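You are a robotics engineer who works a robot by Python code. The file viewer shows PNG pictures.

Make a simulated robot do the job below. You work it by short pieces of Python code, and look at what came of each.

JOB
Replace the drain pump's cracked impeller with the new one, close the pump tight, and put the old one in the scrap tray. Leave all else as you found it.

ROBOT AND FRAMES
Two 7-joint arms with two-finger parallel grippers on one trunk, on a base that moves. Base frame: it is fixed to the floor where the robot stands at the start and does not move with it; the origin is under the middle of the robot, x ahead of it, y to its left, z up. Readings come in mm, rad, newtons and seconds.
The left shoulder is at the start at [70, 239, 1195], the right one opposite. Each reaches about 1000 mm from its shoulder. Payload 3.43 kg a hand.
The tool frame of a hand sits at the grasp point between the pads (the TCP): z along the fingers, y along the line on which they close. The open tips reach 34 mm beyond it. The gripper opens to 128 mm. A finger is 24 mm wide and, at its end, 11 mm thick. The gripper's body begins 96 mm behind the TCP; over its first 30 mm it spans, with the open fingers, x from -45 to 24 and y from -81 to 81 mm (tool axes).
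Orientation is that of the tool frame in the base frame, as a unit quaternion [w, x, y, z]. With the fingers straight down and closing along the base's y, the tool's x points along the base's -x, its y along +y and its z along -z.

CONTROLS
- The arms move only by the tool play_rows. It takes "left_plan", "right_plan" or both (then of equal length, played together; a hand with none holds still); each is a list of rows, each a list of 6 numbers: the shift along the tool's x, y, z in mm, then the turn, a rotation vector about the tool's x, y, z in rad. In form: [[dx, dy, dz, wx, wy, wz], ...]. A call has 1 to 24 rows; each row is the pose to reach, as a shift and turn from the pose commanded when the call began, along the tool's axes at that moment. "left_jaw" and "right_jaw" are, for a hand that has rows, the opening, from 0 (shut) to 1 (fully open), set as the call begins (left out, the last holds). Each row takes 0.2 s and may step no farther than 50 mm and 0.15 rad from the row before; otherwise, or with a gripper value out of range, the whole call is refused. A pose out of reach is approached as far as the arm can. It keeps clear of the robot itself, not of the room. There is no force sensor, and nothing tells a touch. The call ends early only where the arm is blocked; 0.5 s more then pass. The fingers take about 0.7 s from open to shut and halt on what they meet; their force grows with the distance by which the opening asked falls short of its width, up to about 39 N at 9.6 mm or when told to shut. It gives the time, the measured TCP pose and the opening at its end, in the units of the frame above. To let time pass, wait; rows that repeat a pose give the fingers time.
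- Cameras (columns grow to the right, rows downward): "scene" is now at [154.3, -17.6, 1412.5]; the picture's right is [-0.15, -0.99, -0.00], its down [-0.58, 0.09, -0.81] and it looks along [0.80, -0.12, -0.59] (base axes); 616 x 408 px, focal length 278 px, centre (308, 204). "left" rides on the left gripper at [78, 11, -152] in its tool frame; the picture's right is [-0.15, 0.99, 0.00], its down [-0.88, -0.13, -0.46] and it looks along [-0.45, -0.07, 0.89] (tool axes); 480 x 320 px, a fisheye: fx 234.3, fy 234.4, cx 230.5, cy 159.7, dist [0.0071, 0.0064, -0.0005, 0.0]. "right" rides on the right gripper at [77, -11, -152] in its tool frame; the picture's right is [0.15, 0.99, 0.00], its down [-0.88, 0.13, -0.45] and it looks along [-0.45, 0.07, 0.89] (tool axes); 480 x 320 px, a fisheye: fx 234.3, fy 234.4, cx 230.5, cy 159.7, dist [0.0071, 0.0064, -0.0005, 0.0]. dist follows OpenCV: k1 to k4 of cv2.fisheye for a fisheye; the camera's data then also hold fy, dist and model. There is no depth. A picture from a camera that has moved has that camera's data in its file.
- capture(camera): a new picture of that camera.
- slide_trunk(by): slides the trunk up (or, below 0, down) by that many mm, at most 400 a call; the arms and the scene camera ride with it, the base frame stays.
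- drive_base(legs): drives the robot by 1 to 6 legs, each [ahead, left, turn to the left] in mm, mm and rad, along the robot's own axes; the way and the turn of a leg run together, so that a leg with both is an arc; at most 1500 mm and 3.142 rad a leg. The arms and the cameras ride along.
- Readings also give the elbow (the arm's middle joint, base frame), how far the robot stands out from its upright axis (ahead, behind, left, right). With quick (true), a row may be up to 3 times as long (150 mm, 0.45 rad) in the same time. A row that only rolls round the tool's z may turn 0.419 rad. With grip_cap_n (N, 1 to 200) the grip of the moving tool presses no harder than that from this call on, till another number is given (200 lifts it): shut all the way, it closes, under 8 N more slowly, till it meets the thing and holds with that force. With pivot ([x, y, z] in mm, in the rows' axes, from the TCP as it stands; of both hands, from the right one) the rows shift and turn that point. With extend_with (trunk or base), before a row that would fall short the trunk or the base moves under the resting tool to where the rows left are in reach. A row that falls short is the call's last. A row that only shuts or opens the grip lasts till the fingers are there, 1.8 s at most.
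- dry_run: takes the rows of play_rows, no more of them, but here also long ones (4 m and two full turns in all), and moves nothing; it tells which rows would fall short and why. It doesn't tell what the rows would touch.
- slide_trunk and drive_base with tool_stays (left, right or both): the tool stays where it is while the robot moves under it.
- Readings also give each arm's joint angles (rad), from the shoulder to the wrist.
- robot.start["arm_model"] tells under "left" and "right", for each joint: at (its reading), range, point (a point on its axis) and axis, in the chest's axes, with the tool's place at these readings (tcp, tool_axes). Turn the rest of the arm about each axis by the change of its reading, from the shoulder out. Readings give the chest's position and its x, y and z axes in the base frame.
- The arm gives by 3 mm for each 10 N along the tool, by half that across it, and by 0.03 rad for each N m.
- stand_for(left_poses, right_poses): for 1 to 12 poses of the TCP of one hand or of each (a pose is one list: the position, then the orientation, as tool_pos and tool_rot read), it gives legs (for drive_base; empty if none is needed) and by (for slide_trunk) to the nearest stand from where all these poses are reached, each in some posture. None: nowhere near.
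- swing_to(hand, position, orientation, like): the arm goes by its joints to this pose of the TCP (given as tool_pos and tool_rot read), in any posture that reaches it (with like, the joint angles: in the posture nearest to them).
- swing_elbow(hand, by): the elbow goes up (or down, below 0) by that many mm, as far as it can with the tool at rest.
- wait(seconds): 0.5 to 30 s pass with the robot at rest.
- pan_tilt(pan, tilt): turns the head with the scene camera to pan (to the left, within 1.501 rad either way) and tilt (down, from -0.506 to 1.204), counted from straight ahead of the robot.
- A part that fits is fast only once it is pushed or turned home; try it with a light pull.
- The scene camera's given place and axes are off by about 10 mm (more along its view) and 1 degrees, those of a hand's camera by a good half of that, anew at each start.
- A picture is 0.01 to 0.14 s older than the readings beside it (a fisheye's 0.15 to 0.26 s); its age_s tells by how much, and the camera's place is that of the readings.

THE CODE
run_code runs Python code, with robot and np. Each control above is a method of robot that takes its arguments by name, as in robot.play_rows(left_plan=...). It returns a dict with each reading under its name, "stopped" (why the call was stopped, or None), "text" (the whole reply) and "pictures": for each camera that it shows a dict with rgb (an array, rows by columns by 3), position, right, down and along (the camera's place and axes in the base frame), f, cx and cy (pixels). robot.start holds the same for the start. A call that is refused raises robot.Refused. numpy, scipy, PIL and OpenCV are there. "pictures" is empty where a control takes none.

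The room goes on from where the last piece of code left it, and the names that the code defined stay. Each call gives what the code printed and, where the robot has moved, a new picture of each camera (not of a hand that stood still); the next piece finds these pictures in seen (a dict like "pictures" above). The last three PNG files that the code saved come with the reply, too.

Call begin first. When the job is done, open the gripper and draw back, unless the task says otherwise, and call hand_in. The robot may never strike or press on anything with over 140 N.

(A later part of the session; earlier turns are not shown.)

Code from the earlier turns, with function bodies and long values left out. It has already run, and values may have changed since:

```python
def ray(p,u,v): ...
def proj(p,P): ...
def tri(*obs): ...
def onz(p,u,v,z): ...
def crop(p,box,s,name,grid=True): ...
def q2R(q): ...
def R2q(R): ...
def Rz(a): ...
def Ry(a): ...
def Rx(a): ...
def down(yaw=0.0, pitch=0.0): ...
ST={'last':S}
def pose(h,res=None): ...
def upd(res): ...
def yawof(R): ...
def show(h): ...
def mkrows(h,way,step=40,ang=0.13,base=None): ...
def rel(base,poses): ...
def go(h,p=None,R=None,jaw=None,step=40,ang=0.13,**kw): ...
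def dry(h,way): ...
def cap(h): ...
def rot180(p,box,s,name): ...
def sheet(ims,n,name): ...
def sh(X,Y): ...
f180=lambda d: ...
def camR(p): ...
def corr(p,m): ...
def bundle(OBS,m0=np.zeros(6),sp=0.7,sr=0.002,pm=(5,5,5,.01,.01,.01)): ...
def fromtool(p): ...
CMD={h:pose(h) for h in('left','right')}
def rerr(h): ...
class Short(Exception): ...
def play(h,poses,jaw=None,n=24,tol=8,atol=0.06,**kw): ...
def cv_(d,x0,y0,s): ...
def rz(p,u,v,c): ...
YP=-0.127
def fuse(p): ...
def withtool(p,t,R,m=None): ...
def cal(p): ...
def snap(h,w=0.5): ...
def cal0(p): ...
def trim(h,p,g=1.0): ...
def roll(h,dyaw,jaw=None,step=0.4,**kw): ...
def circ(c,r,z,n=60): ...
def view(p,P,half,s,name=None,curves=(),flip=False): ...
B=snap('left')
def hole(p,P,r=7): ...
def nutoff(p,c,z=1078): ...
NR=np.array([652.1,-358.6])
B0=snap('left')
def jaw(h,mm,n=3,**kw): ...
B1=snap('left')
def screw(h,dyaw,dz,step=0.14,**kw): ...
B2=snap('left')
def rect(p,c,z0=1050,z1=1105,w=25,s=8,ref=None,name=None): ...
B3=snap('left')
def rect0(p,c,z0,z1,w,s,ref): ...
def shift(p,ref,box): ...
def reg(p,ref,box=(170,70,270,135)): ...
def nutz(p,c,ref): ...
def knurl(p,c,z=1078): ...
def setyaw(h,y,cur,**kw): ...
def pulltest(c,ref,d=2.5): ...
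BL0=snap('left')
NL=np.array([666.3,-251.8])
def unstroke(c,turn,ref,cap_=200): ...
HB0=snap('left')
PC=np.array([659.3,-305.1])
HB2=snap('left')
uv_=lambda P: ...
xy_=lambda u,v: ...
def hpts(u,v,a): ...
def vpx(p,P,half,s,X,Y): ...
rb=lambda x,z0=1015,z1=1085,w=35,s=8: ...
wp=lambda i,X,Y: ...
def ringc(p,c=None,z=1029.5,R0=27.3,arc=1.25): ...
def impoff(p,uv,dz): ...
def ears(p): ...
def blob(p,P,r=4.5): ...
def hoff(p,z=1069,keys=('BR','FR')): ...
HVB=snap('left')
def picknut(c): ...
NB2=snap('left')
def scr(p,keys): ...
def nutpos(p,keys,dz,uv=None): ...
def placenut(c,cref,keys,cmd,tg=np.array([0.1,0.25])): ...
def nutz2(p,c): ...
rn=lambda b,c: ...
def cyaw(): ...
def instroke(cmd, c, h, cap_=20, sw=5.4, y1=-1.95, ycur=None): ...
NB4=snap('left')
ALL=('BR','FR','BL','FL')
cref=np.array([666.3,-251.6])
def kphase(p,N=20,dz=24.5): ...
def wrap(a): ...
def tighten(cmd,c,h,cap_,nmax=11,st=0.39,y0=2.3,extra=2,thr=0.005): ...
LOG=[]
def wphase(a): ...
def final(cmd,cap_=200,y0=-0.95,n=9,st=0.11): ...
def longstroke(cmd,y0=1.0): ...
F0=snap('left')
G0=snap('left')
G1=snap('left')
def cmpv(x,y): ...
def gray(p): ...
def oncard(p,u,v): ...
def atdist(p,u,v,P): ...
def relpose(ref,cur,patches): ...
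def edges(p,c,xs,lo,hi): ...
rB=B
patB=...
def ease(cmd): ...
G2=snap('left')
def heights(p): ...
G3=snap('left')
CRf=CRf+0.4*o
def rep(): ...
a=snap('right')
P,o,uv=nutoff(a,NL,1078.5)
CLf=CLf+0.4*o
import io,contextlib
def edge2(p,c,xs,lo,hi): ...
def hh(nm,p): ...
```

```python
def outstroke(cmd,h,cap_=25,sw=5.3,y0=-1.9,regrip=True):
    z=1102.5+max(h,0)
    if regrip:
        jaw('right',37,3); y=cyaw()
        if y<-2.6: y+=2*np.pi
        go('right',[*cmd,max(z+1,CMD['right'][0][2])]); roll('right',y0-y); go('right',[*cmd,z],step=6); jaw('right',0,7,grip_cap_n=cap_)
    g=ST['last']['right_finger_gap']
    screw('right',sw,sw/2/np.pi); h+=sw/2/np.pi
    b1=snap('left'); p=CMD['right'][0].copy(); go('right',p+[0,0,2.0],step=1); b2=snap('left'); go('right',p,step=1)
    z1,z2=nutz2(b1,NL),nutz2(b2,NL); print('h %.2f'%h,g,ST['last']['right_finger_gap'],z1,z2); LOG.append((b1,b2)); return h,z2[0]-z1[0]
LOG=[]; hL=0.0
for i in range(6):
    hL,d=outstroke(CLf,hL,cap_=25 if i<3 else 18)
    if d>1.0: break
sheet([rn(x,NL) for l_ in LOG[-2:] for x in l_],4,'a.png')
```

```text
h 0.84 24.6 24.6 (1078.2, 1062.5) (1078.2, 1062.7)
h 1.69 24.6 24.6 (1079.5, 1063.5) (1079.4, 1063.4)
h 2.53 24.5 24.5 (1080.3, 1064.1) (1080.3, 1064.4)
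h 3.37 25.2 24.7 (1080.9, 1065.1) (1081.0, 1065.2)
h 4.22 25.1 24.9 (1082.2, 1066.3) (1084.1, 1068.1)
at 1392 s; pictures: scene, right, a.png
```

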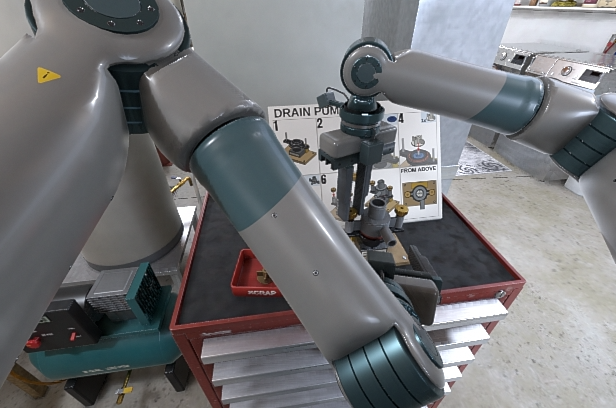

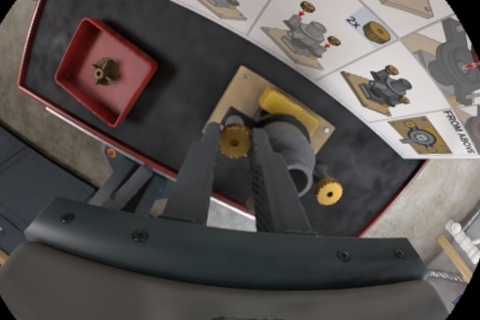

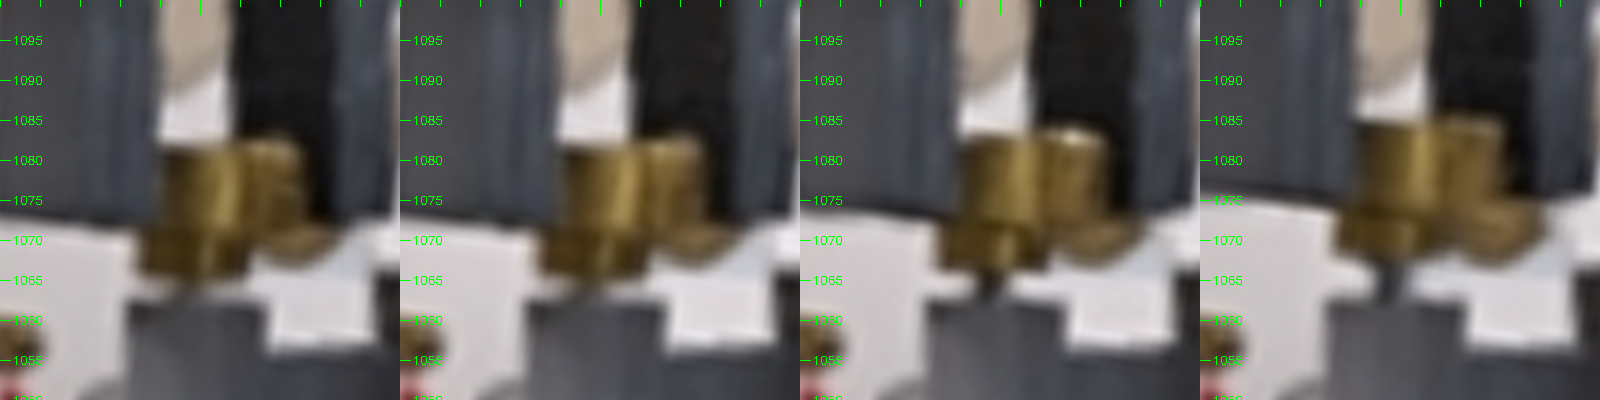

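```python
jaw('right',37,4); y=cyaw(); y=y+2*np.pi if y<-2.6 else y; roll('right',1.444-y)
go('right',[*CLf,1102.0],step=3); a=snap('right'); b0=snap('left'); P,o,uv=nutoff(a,NL,1082.3); print(P,o,a['T'][0],nutz2(b0,NL))
CL2=CLf+0.7*np.clip(o,-1,1); go('right',[*CL2,1102.0])
print('gap',jaw('right',0,8,grip_cap_n=15)); a1=snap('right'); uv0=np.array(hole(a1,a1['T'][0]-[0,0,19.5])); print(uv0,a1['T'][0])
for d in (5,6,6):
    go('right',CMD['right'][0]+[0,0,d],step=1.5); a=snap('right'); print(a['T'][0],ST['last']['right_finger_gap'],np.array(hole(a,a['T'][0]-[0,0,19.5])))
b1=snap('left'); UVFIX=hole(a,a['T'][0]-[0,0,19.5])
sheet([view(a1,a1['T'][0]-[0,0,19],25,8),view(a,a['T'][0]-[0,0,19],25,8),rn(b0,NL),rn(b1,NL)],4,'a.png')
```

```text
[ 666.692 -251.156 1082.3  ] [-0.212 -0.235] [ 666.902 -250.998 1102.286] (1068.7, 1064.9)
gap 24.8
[234.301 145.367] [ 666.338 -251.659 1102.483]
[ 666.513 -252.448 1106.163] 24.8 [234.37  145.402]
[ 667.39  -252.042 1113.318] 24.8 [234.406 145.406]
[ 666.15  -251.971 1118.903] 24.8 [234.398 145.422]
at 1406 s; pictures: scene, right, a.png
```

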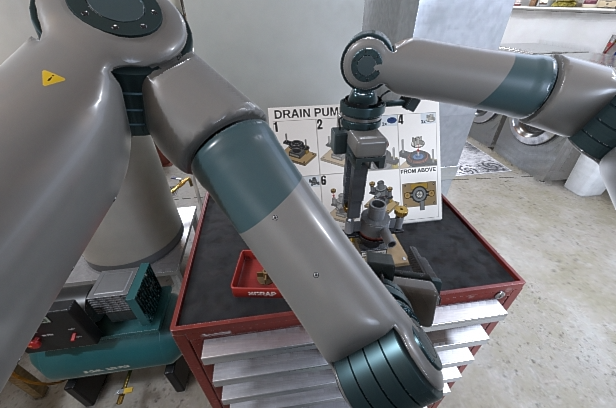

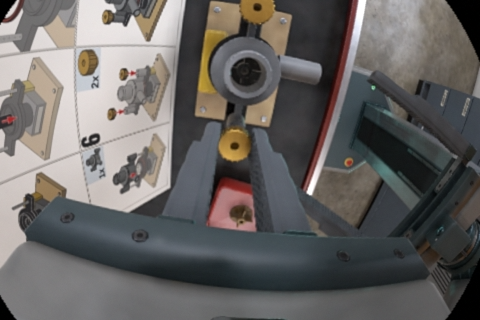

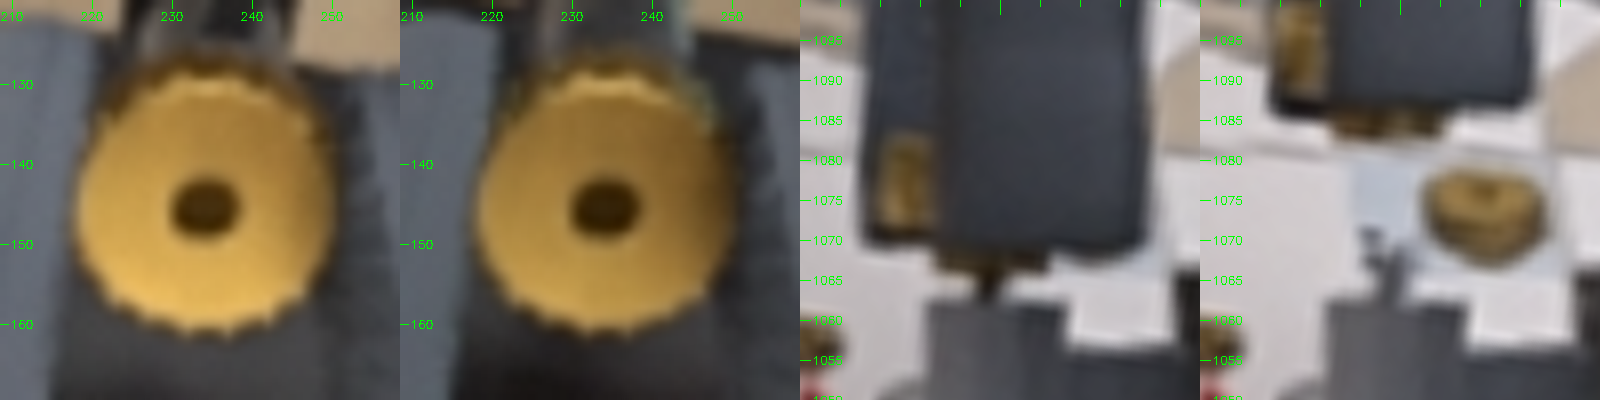

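```python
cmd=CL2.copy()
for i in range(4):
    go('right',[*cmd,1109.5-0.6*i],step=1.5); a=snap('right'); e=nutpos(a,ALL,20,UVFIX)-cref; print('e',e,a['T'][0])
    if np.linalg.norm(e)<0.45: break
    cmd=cmd-0.8*e
for z in (1105,1103,1101.3):
    go('right',[*cmd,z],step=0.8); a=snap('right'); b0=snap('left'); print(z,a['T'][0],nutpos(a,ALL,20,UVFIX)-cref,nutz2(b0,NL))
    if a['T'][0][2]-z>2.0: break
assert a['T'][0][2]<1103.5
print(kphase(a,dz=20))
screw('right',-1.95-1.444,-0.4,step=0.1); a=snap('right'); b1=snap('left'); print(a['T'][0],nutz2(b1,NL),kphase(a,dz=20),ST['last']['right_finger_gap'])
CL3=cmd.copy(); LOG=[]; hL=3.6
for i in range(3):
    hL=instroke(CL3,NL,hL,25); print('   phase',kphase(LOG[-1][0]),kphase(LOG[-1][1]))
sheet([rn(b0,NL),rn(b1,NL)]+[rn(l_[2],NL) for l_ in LOG]+[rn(l_[3],NL) for l_ in LOG[-1:]],3,'a.png')
```

```text
e [0.301 0.45 ] [ 666.374 -252.79  1108.917]
e [-0.608 -0.288] [ 665.011 -251.808 1108.058]
e [0.45  0.538] [ 667.392 -251.963 1107.555]
e [-0.564 -0.201] [ 666.353 -253.305 1107.459]
1105 [ 666.744 -251.69  1106.016] [0.424 0.716] (1071.9, 1068.4)
1103 [ 666.12  -252.246 1103.013] [0.063 0.415] (1069.1, 1065.3)
1101.3 [ 666.133 -252.283 1103.046] [0.101 0.359] (1069.1, 1064.8)
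(-0.08, 4.8)
[ 666.358 -250.402 1101.957] (1068.0, 1064.4) (-0.18, 3.9) 24.8
h 2.74 gap 25.0 24.9 (1081.2, 1065.3) (1070.9, 1064.3) [ 666.009 -251.957 1104.562] yaw err -0.0007 [234.499 141.7  ] [234.539 141.916]
   phase (0.61, 5.9) (0.71, 8.2)
h 1.88 gap 25.0 25.0 (1080.5, 1064.5) (1070.9, 1063.4) [ 665.431 -250.674 1104.851] yaw err 0.0001 [234.378 142.24 ] [234.414 142.512]
   phase (1.77, 5.5) (2.25, 6.7)
h 1.02 gap 24.7 24.7 (1079.7, 1063.4) (1069.7, 1062.4) [ 665.851 -251.367 1103.528] yaw err -0.0035 [234.218 142.444] [234.323 142.718]
   phase (2.61, 3.7) (-2.74, 6.4)
at 1480 s; pictures: scene, right, a.png
```

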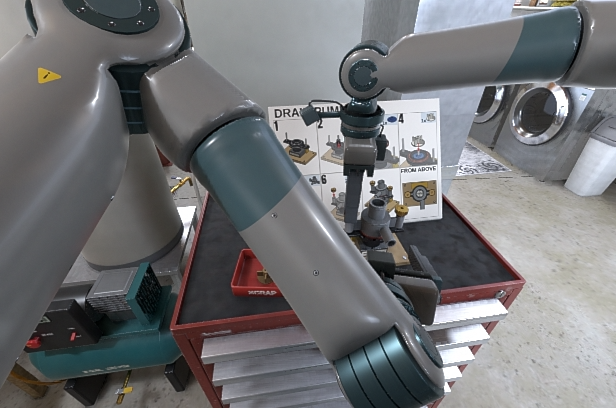

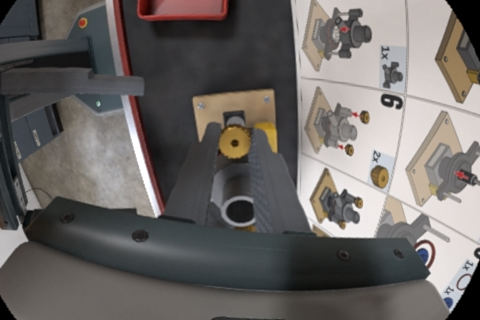

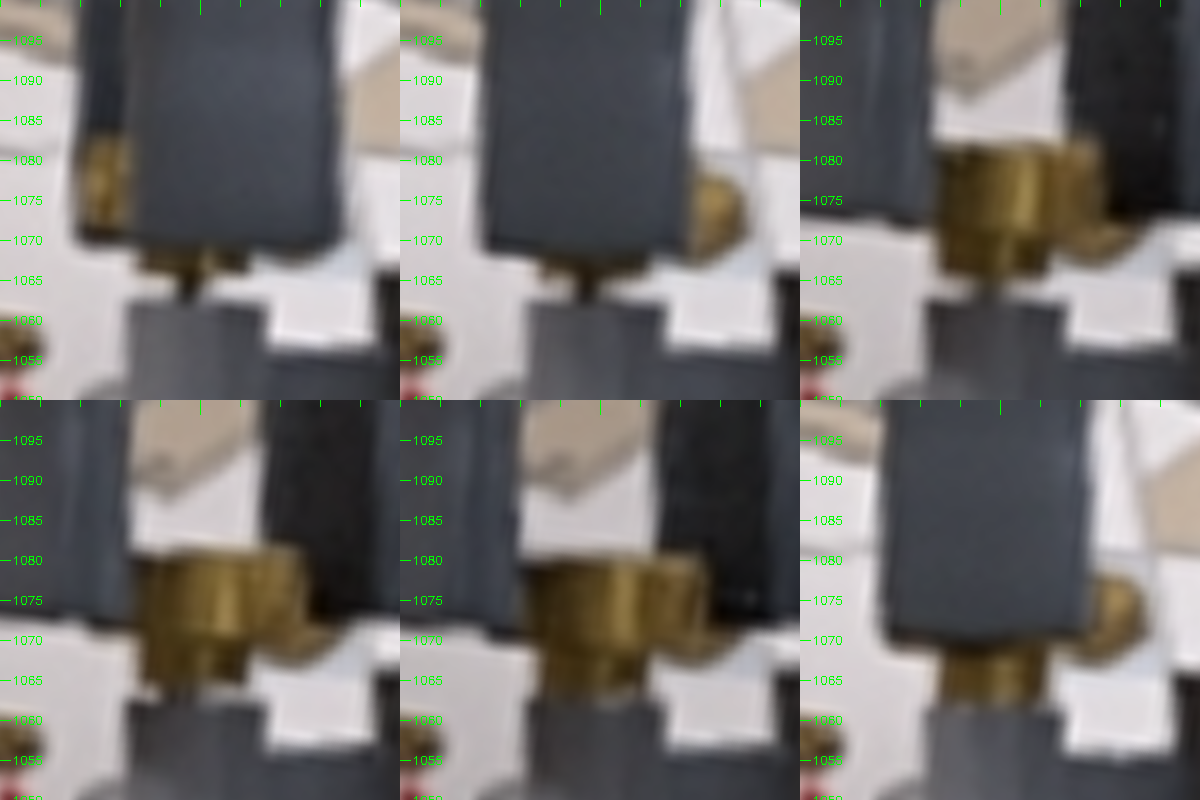

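```python
cnt=3.12
def logstroke(cmd,h,y0,steps,cap_=200):
    global cnt
    jaw('right',37,3); z=1102.3+max(h,0); y=cyaw()
    if y<-2.6: y+=2*np.pi
    go('right',[*cmd,max(z+1,CMD['right'][0][2])]); roll('right',y0-y); go('right',[*cmd,z],step=6)
    jaw('right',0,8,grip_cap_n=cap_); rep()
    for st in steps:
        dz=min(st/2/np.pi,max(h,0)); h-=st/2/np.pi; cnt+=st/2/np.pi
        screw('right',-st,-dz,step=0.08); print('n %.2f'%cnt,end=' '); rep()
    return h
hL=logstroke(CL3,hL,2.2,[0.4,0.4,0.8,0.8,0.8,0.3,0.2,0.2,0.2])
hL=logstroke(CL3,hL,0.1,[0.5,0.5,0.2,0.2,0.2,0.2,0.2])
```

```text
yaw 2.20 lag 0.0003 world (1.95, 3.7) hand -1.93 24.4 1103.7
n 3.18 yaw 1.80 lag 0.0000 world (-0.11, 6.5) hand -1.59 24.4 1103.8
n 3.25 yaw 1.40 lag 0.0031 world (-1.61, 5.6) hand -1.74 24.4 1103.7
n 3.37 yaw 0.60 lag 0.0000 world (2.4, 1.5) hand -2.97 24.4 1104.1
n 3.50 yaw -0.20 lag -0.0017 world (-1.55, 2.0) hand -2.48 24.3 1103.6
n 3.63 yaw -1.00 lag -0.0011 world (1.84, 1.3) hand -3.01 24.3 1104.0
n 3.68 yaw -1.30 lag -0.0001 world (0.68, 6.6) hand -1.55 24.3 1104.2
n 3.71 yaw -1.50 lag 0.0045 world (3.12, 7.5) hand -1.61 24.3 1103.8
n 3.74 yaw -1.70 lag -0.0008 world (-1.52, 8.3) hand -1.08 24.3 1103.6
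n 3.77 yaw -1.90 lag 0.0048 world (0.83, 8.4) hand -1.04 24.3 1103.6
yaw 0.10 lag -0.0034 world (1.14, 1.4) hand 0.79 24.3 1102.7
n 3.85 yaw -0.40 lag 0.0026 world (-1.71, 2.9) hand 0.05 24.3 1102.4
n 3.93 yaw -0.90 lag -0.0021 world (1.8, 2.1) hand -0.99 24.3 1102.8
n 3.96 yaw -1.10 lag -0.0019 world (2.02, 3.2) hand 1.08 24.3 1102.3
n 4.00 yaw -1.30 lag -0.0001 world (-1.94, 7.5) hand 1.07 24.3 1103.0
n 4.03 yaw -1.50 lag 0.0029 world (0.39, 8.7) hand 1.08 24.3 1102.9
n 4.06 yaw -1.70 lag 0.0024 world (2.74, 8.9) hand 1.01 24.3 1103.0
n 4.09 yaw -1.90 lag 0.0053 world (-1.17, 10.2) hand 0.98 24.3 1102.8
at 1525 s; pictures: scene, right
```

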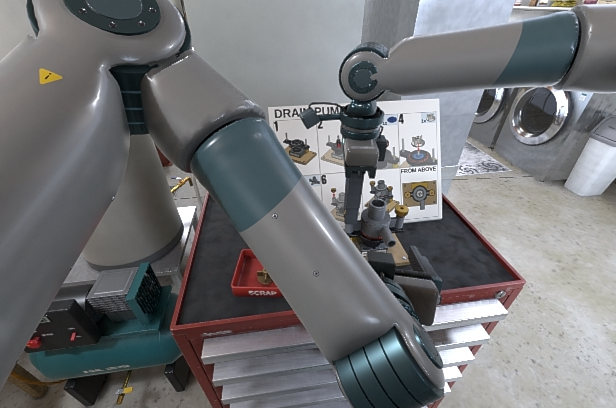

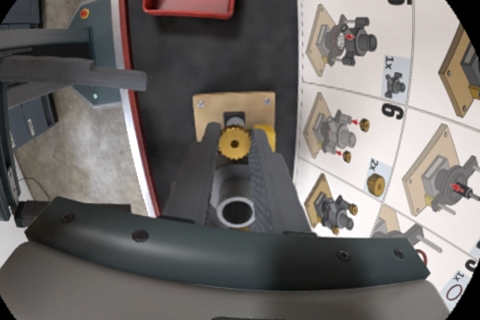

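```python
for k in range(3):
    hL=logstroke(CL3,hL,-1.1,[0.2,0.2,0.2,0.2])
```

```text
yaw -1.10 lag -0.0029 world (-0.27, 4.6) hand -2.94 24.6 1102.0
n 4.12 yaw -1.30 lag 0.0055 world (-3.03, 7.1) hand 2.27 24.3 1102.6
n 4.15 yaw -1.50 lag 0.0037 world (-0.97, 5.7) hand 2.46 24.3 1102.6
n 4.19 yaw -1.70 lag 0.0050 world (1.39, 5.0) hand 2.41 24.3 1102.5
n 4.22 yaw -1.90 lag 0.0065 world (-2.22, 4.0) hand 2.05 24.3 1101.5
yaw -1.10 lag -0.0005 world (-1.46, 2.2) hand -1.7 24.9 1102.9
n 4.25 yaw -1.30 lag 0.0050 world (0.03, 6.0) hand -0.8 24.9 1103.1
n 4.28 yaw -1.50 lag 0.0008 world (-0.23, 7.2) hand 1.66 24.5 1103.0
n 4.31 yaw -1.70 lag 0.0020 world (-2.46, 9.5) hand -0.08 24.1 1103.3
n 4.35 yaw -1.90 lag 0.0103 world (0.28, 4.3) hand -0.37 24.1 1104.0
yaw -1.10 lag -0.0004 world (0.96, 3.6) hand 2.17 24.7 1103.8
n 4.38 yaw -1.30 lag 0.0034 world (0.17, 8.9) hand -0.97 24.1 1102.9
n 4.41 yaw -1.50 lag 0.0076 world (-2.2, 7.7) hand -2.52 24.1 1103.1
n 4.44 yaw -1.70 lag 0.0050 world (-0.0, 9.3) hand -2.48 24.1 1103.5
n 4.47 yaw -1.90 lag 0.0053 world (2.69, 6.9) hand -2.89 24.1 1103.3
at 1560 s; pictures: scene
```

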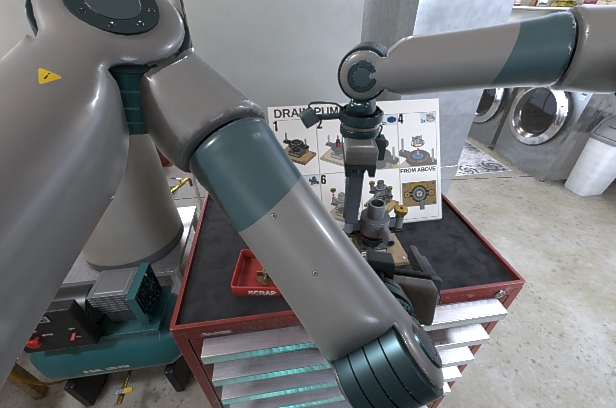

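```python
cnt=4.39
# still gripping on the flats at yaw -1.9
screw('right',5.3,0.6,step=0.1); a=rep(); cnt-=5.3/2/np.pi
jaw('right',37,3); go('right',[*CL3,1103.3]); jaw('right',0,8,grip_cap_n=20); a=rep()
screw('right',-5.3,-0.85,step=0.14); cnt+=5.3/2/np.pi; rep(); print(cnt)
hL=logstroke(CL3,0,-1.9+0.524,[0.1]*5)
```

```text
yaw -2.88 lag 0.0052 world (1.11, 5.1) hand -2.12 24.2 1103.5
yaw -2.88 lag -0.0036 world (0.49, 5.0) hand -1.68 24.5 1102.5
yaw -1.90 lag 0.0001 world (1.6, 7.1) hand -1.9 24.7 1102.6
4.39
yaw -1.38 lag 0.0024 world (1.19, 8.5) hand 2.75 24.6 1102.4
n 4.41 yaw -1.48 lag 0.0081 world (-0.85, 8.5) hand 2.91 24.6 1102.1
n 4.42 yaw -1.58 lag 0.0049 world (-2.76, 10.3) hand 2.75 24.6 1102.6
n 4.44 yaw -1.68 lag 0.0050 world (1.46, 10.3) hand 2.82 24.6 1102.9
n 4.45 yaw -1.78 lag 0.0044 world (-0.46, 11.9) hand 2.73 24.6 1103.0
n 4.47 yaw -1.88 lag 0.0039 world (-2.72, 10.2) hand 2.98 24.6 1102.3
at 1597 s; pictures: scene
```

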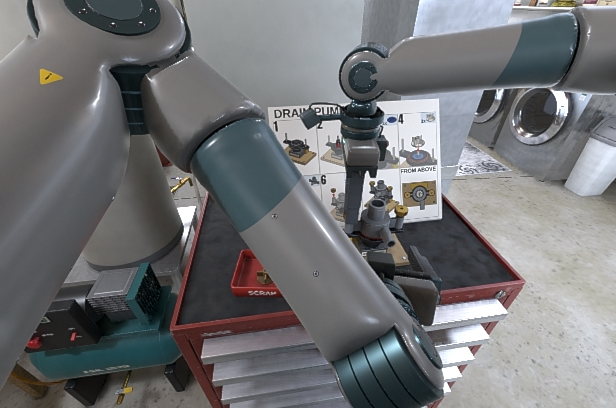

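```python
def shortstroke(cmd,n=7,st=0.11,back=None):
    y=cyaw(); y0=y+0.524*np.floor((-1.05-y)/0.524+0.2) if back is None else back
    jaw('right',37,3); go('right',[*cmd,1103]); roll('right',y0-y); go('right',[*cmd,1102.2]); jaw('right',0,8,grip_cap_n=200)
    a=snap('right'); ph=[wphase(a)[0]]; lg=[]; gp=[ST['last']['right_finger_gap']]
    while cyaw()-st>-1.96:
        screw('right',-st,0,step=0.06); a=snap('right'); ph.append(wphase(a)[0]); lg.append(round(float(wrap(yawof(a['T'][1])-cyaw()))*1000)); gp.append(ST['last']['right_finger_gap'])
    d=np.diff(ph); d=(d-1.5)%(2*np.pi)-2*np.pi+1.5
    print('y0 %.2f'%y0,'nut turned %.2f of %.2f'%(-d.sum()/20,st*len(d)),'dphase',d.round(1),'lag',lg,'gap',gp,'end',ph[-1]); return -d.sum()/20
tot=0
for k in range(5):
    m=shortstroke(CL3,back=-1.15); tot+=m
    if m<0.03: break
print(tot/6.28)
```

```text
y0 -1.15 nut turned 0.17 of 0.77 dphase [-0.5 -1.1 -1.9  0.1  0.1  0.1 -0.1] lag [5, 9, 20, 10, 15, 2, 7] gap [24.3, 24.3, 24.3, 24.3, 24.7, 24.6, 24.7, 24.2] end 1.15
y0 -1.15 nut turned 0.05 of 0.77 dphase [-0.4 -0.3 -0.4  0.3  0.3 -0.3 -0.2] lag [6, 7, 15, 9, 10, 8, 5] gap [24.9, 24.5, 24.1, 24.1, 24.7, 24.5, 24.4, 24.2] end 0.97
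y0 -1.15 nut turned 0.04 of 0.77 dphase [-0.6 -0.   0.2 -0.1  0.  -0.3 -0.1] lag [6, 3, 17, 10, 11, 3, 7] gap [24.8, 24.6, 24.4, 24.4, 24.4, 24.9, 24.4, 24.2] end 1.0
y0 -1.15 nut turned 0.02 of 0.77 dphase [-0.3 -0.2  0.3 -0.5  0.4 -0.   0. ] lag [7, 2, 20, 14, 8, 4, 6] gap [24.9, 24.6, 24.2, 24.2, 24.8, 24.8, 24.4, 24.2] end 1.16
0.04373555180875466
at 1658 s; pictures: scene
```

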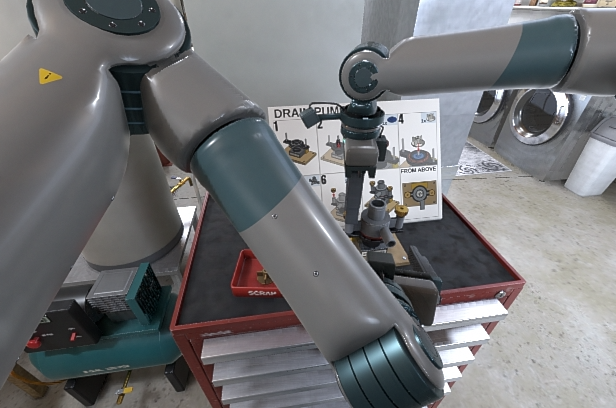

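```python
jaw('right',37,4); go('right',[*CL3,1150],step=10); go('right',[*CRf,1150],step=30); roll('right',-1.15-cyaw()); go('right',[*CRf,1118],step=10); a=snap('right'); P,o,uv=nutoff(a,NR,1078); print(P,o)
assert np.linalg.norm(o)<3
CRf=CRf+0.5*o; go('right',[*CRf,1104],step=6)
for k in range(2): shortstroke(CRf,back=-1.15)
jaw('right',38,4); go('right',[*CRf,1155],step=10); roll('right',YP-cyaw()); go('right',[*PC,1165],step=20,jaw=1.0); Z1=snap('right')
go('right',[560,-500,1200],step=30); G4=snap('left'); hh('start',B); hh('final',G4)
sheet([rect(x,PC,z0=1005,z1=1105,w=76,s=6,ref=reg(x,B0,(150,30,280,100))) for x in (B,G4)],2,'a.png')
view(Z1,[*PC,1066],75,6,'b.png')
```

```text
[ 652.243 -358.75  1078.   ] [-0.171  0.343]
y0 -1.15 nut turned 0.01 of 0.77 dphase [-0.1 -0.2  0.1 -0.   0.1 -0.2  0.1] lag [9, 7, 19, 13, 9, 8, 9] gap [24.7, 24.7, 24.3, 24.3, 24.7, 24.8, 24.1, 24.2] end -2.7
y0 -1.15 nut turned 0.03 of 0.77 dphase [-0.5  0.2 -0.1  0.2 -0.2  0.3 -0.3] lag [7, 5, 18, 12, 9, 7, 14] gap [24.8, 24.6, 24.2, 24.5, 24.7, 24.6, 24.5, 23.9] end -2.8
start     Ltop 1078.54 Lund 1067.6 Rtop 1077.9 Rund 1067.57 webL 1055.34 bodyL 1065.07 bodyR 1064.85
final     Ltop 1077.89 Lund 1067.39 Rtop 1077.87 Rund 1067.69 webL 1055.26 bodyL 1064.99 bodyR 1064.47
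at 1703 s; pictures: scene, right, a.png, b.png
```

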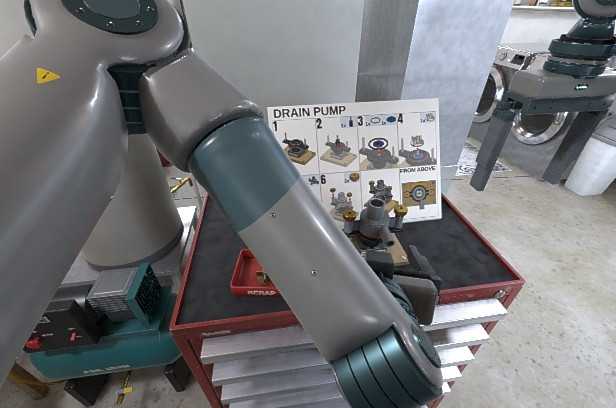

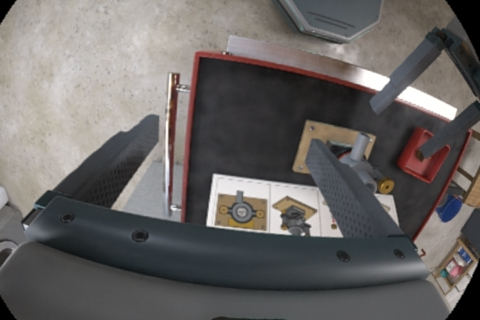

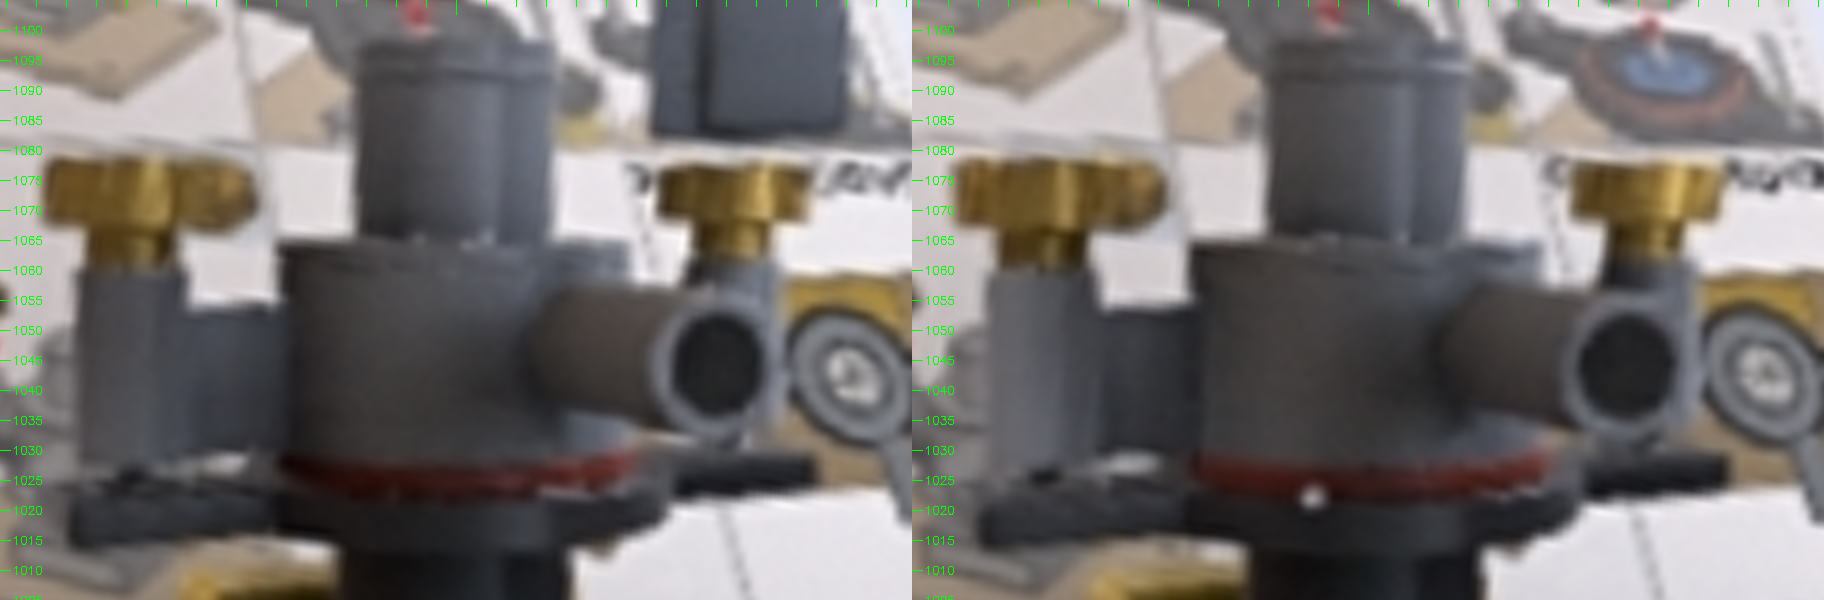

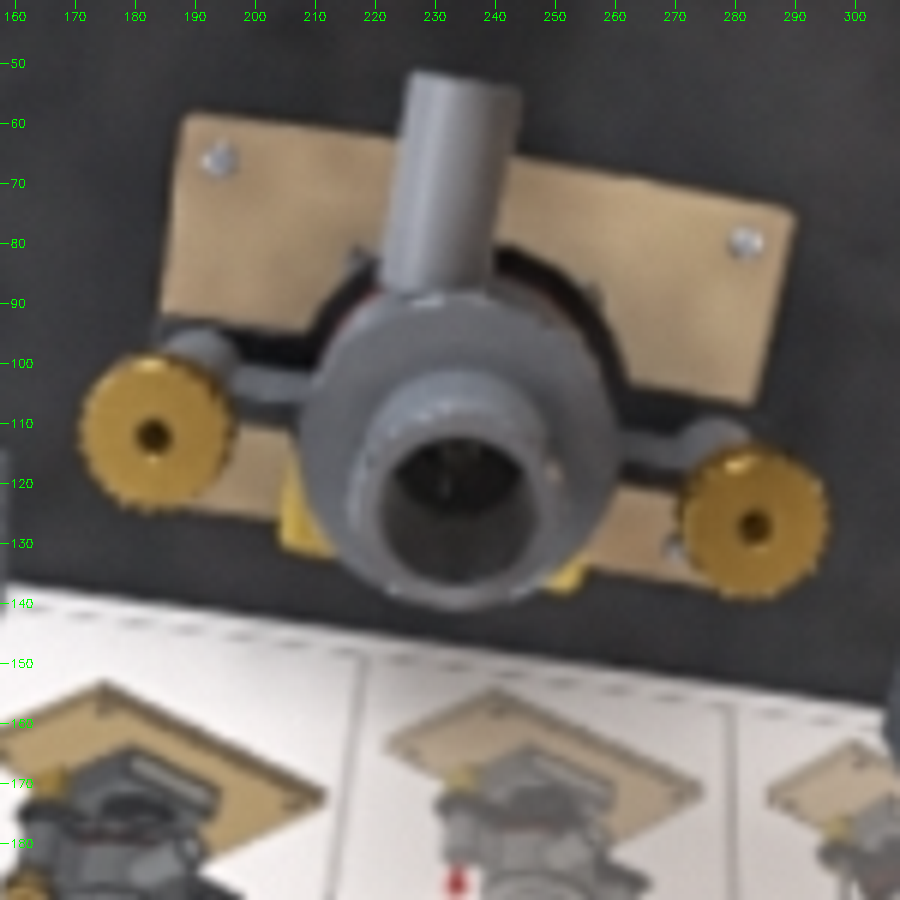

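```python
go('left',[540,-235,1170],step=25); go('left',[540,-100,1220],down(-0.3,0.4)); go('left',[600,130,1230],down(-0.127))
go('right',[*xy_(70,11),1170],down(YP),step=30); Z2=snap('right')
go('right',[520,-520,1220],step=30); upd(robot.wait(seconds=2)); show('left'); show('right')
im=view(Z2,[*PC,1070],30,10); im=(255*(im/255.)**0.55).astype(np.uint8)
sc2=cap('scene'); sheet([im,crop(sc2,(190,90,490,310),3,None,False)],2,'a.png')
```

```text
left t 1718.1 pos [ 599.4  132.4 1228.7] yaw -0.130 z [-0.002  0.    -1.   ] gap 127.7 err [-0.6  2.4 -1.3] q [2.101, 0.805, -1.473, 2.005, -1.021, 1.831, -1.854]
right t 1718.1 pos [ 519.1 -520.2 1219.8] yaw -0.124 z [ 0.     0.002 -1.   ] gap 127.9 err [-0.9 -0.2 -0.2] q [2.265, 1.185, -1.71, 1.888, 1.991, -1.96, 0.768]
at 1718 s; pictures: scene, right, left, a.png
```

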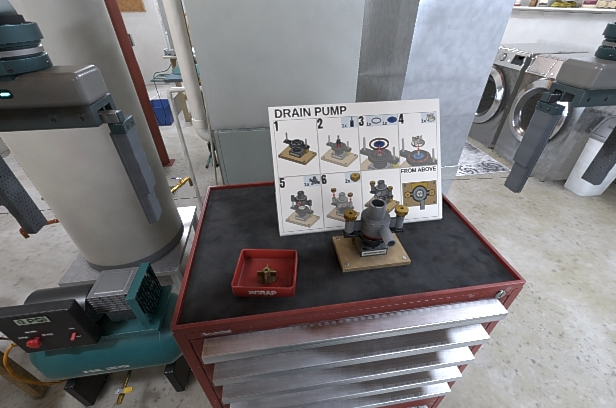

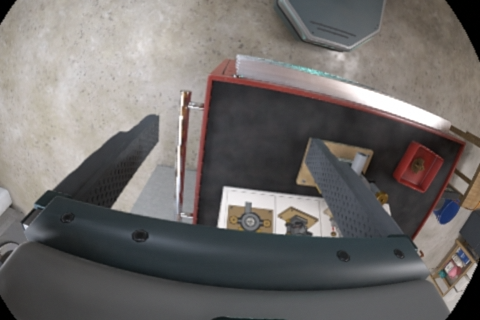

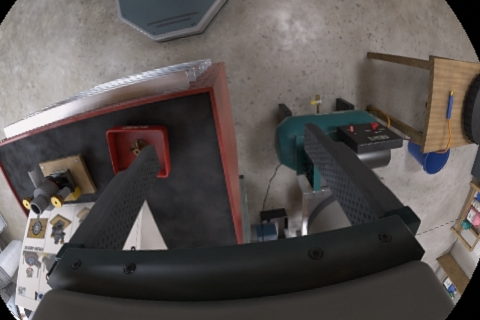

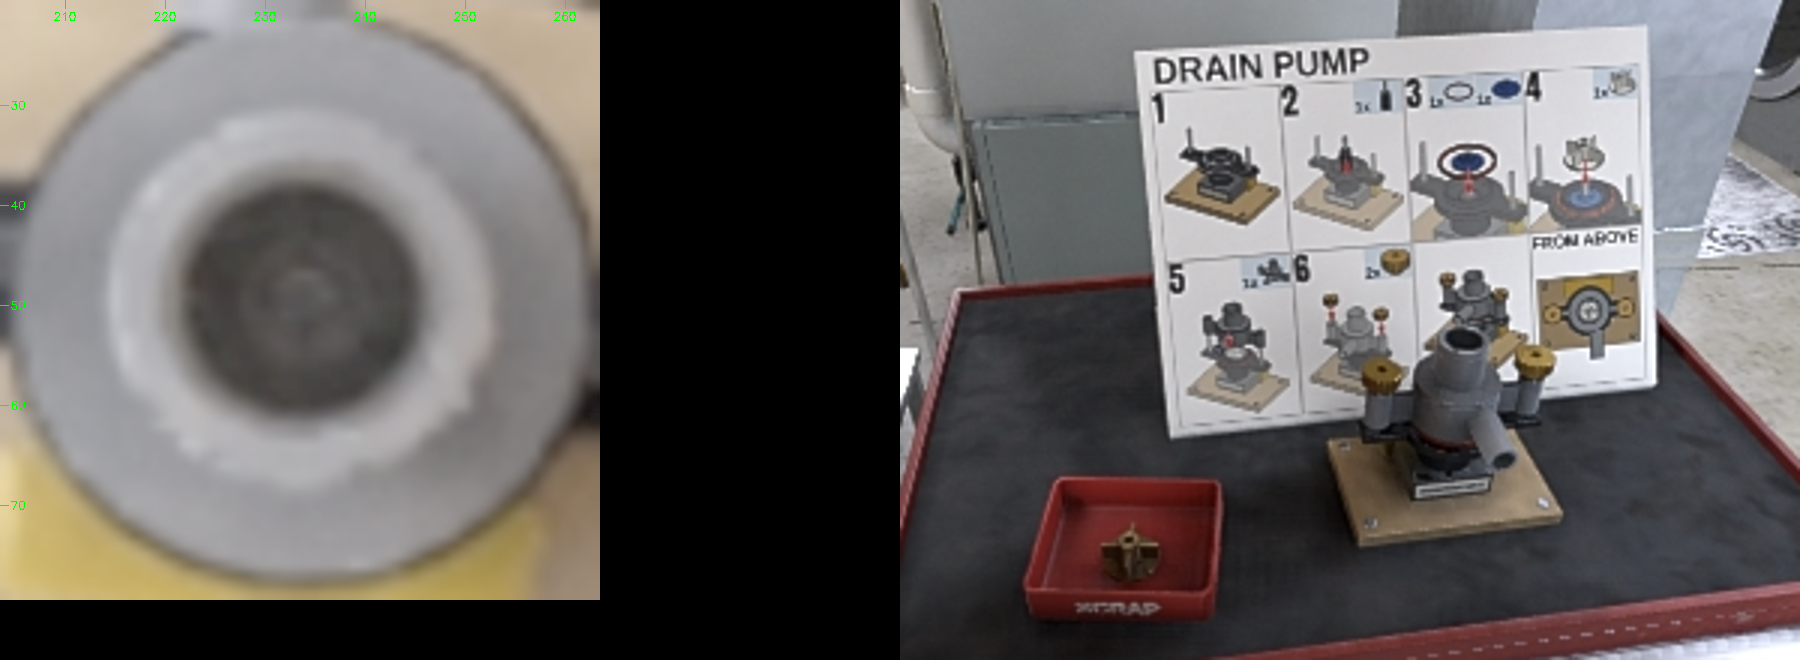

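Request:
hand_in()

```text
Handed in.
```

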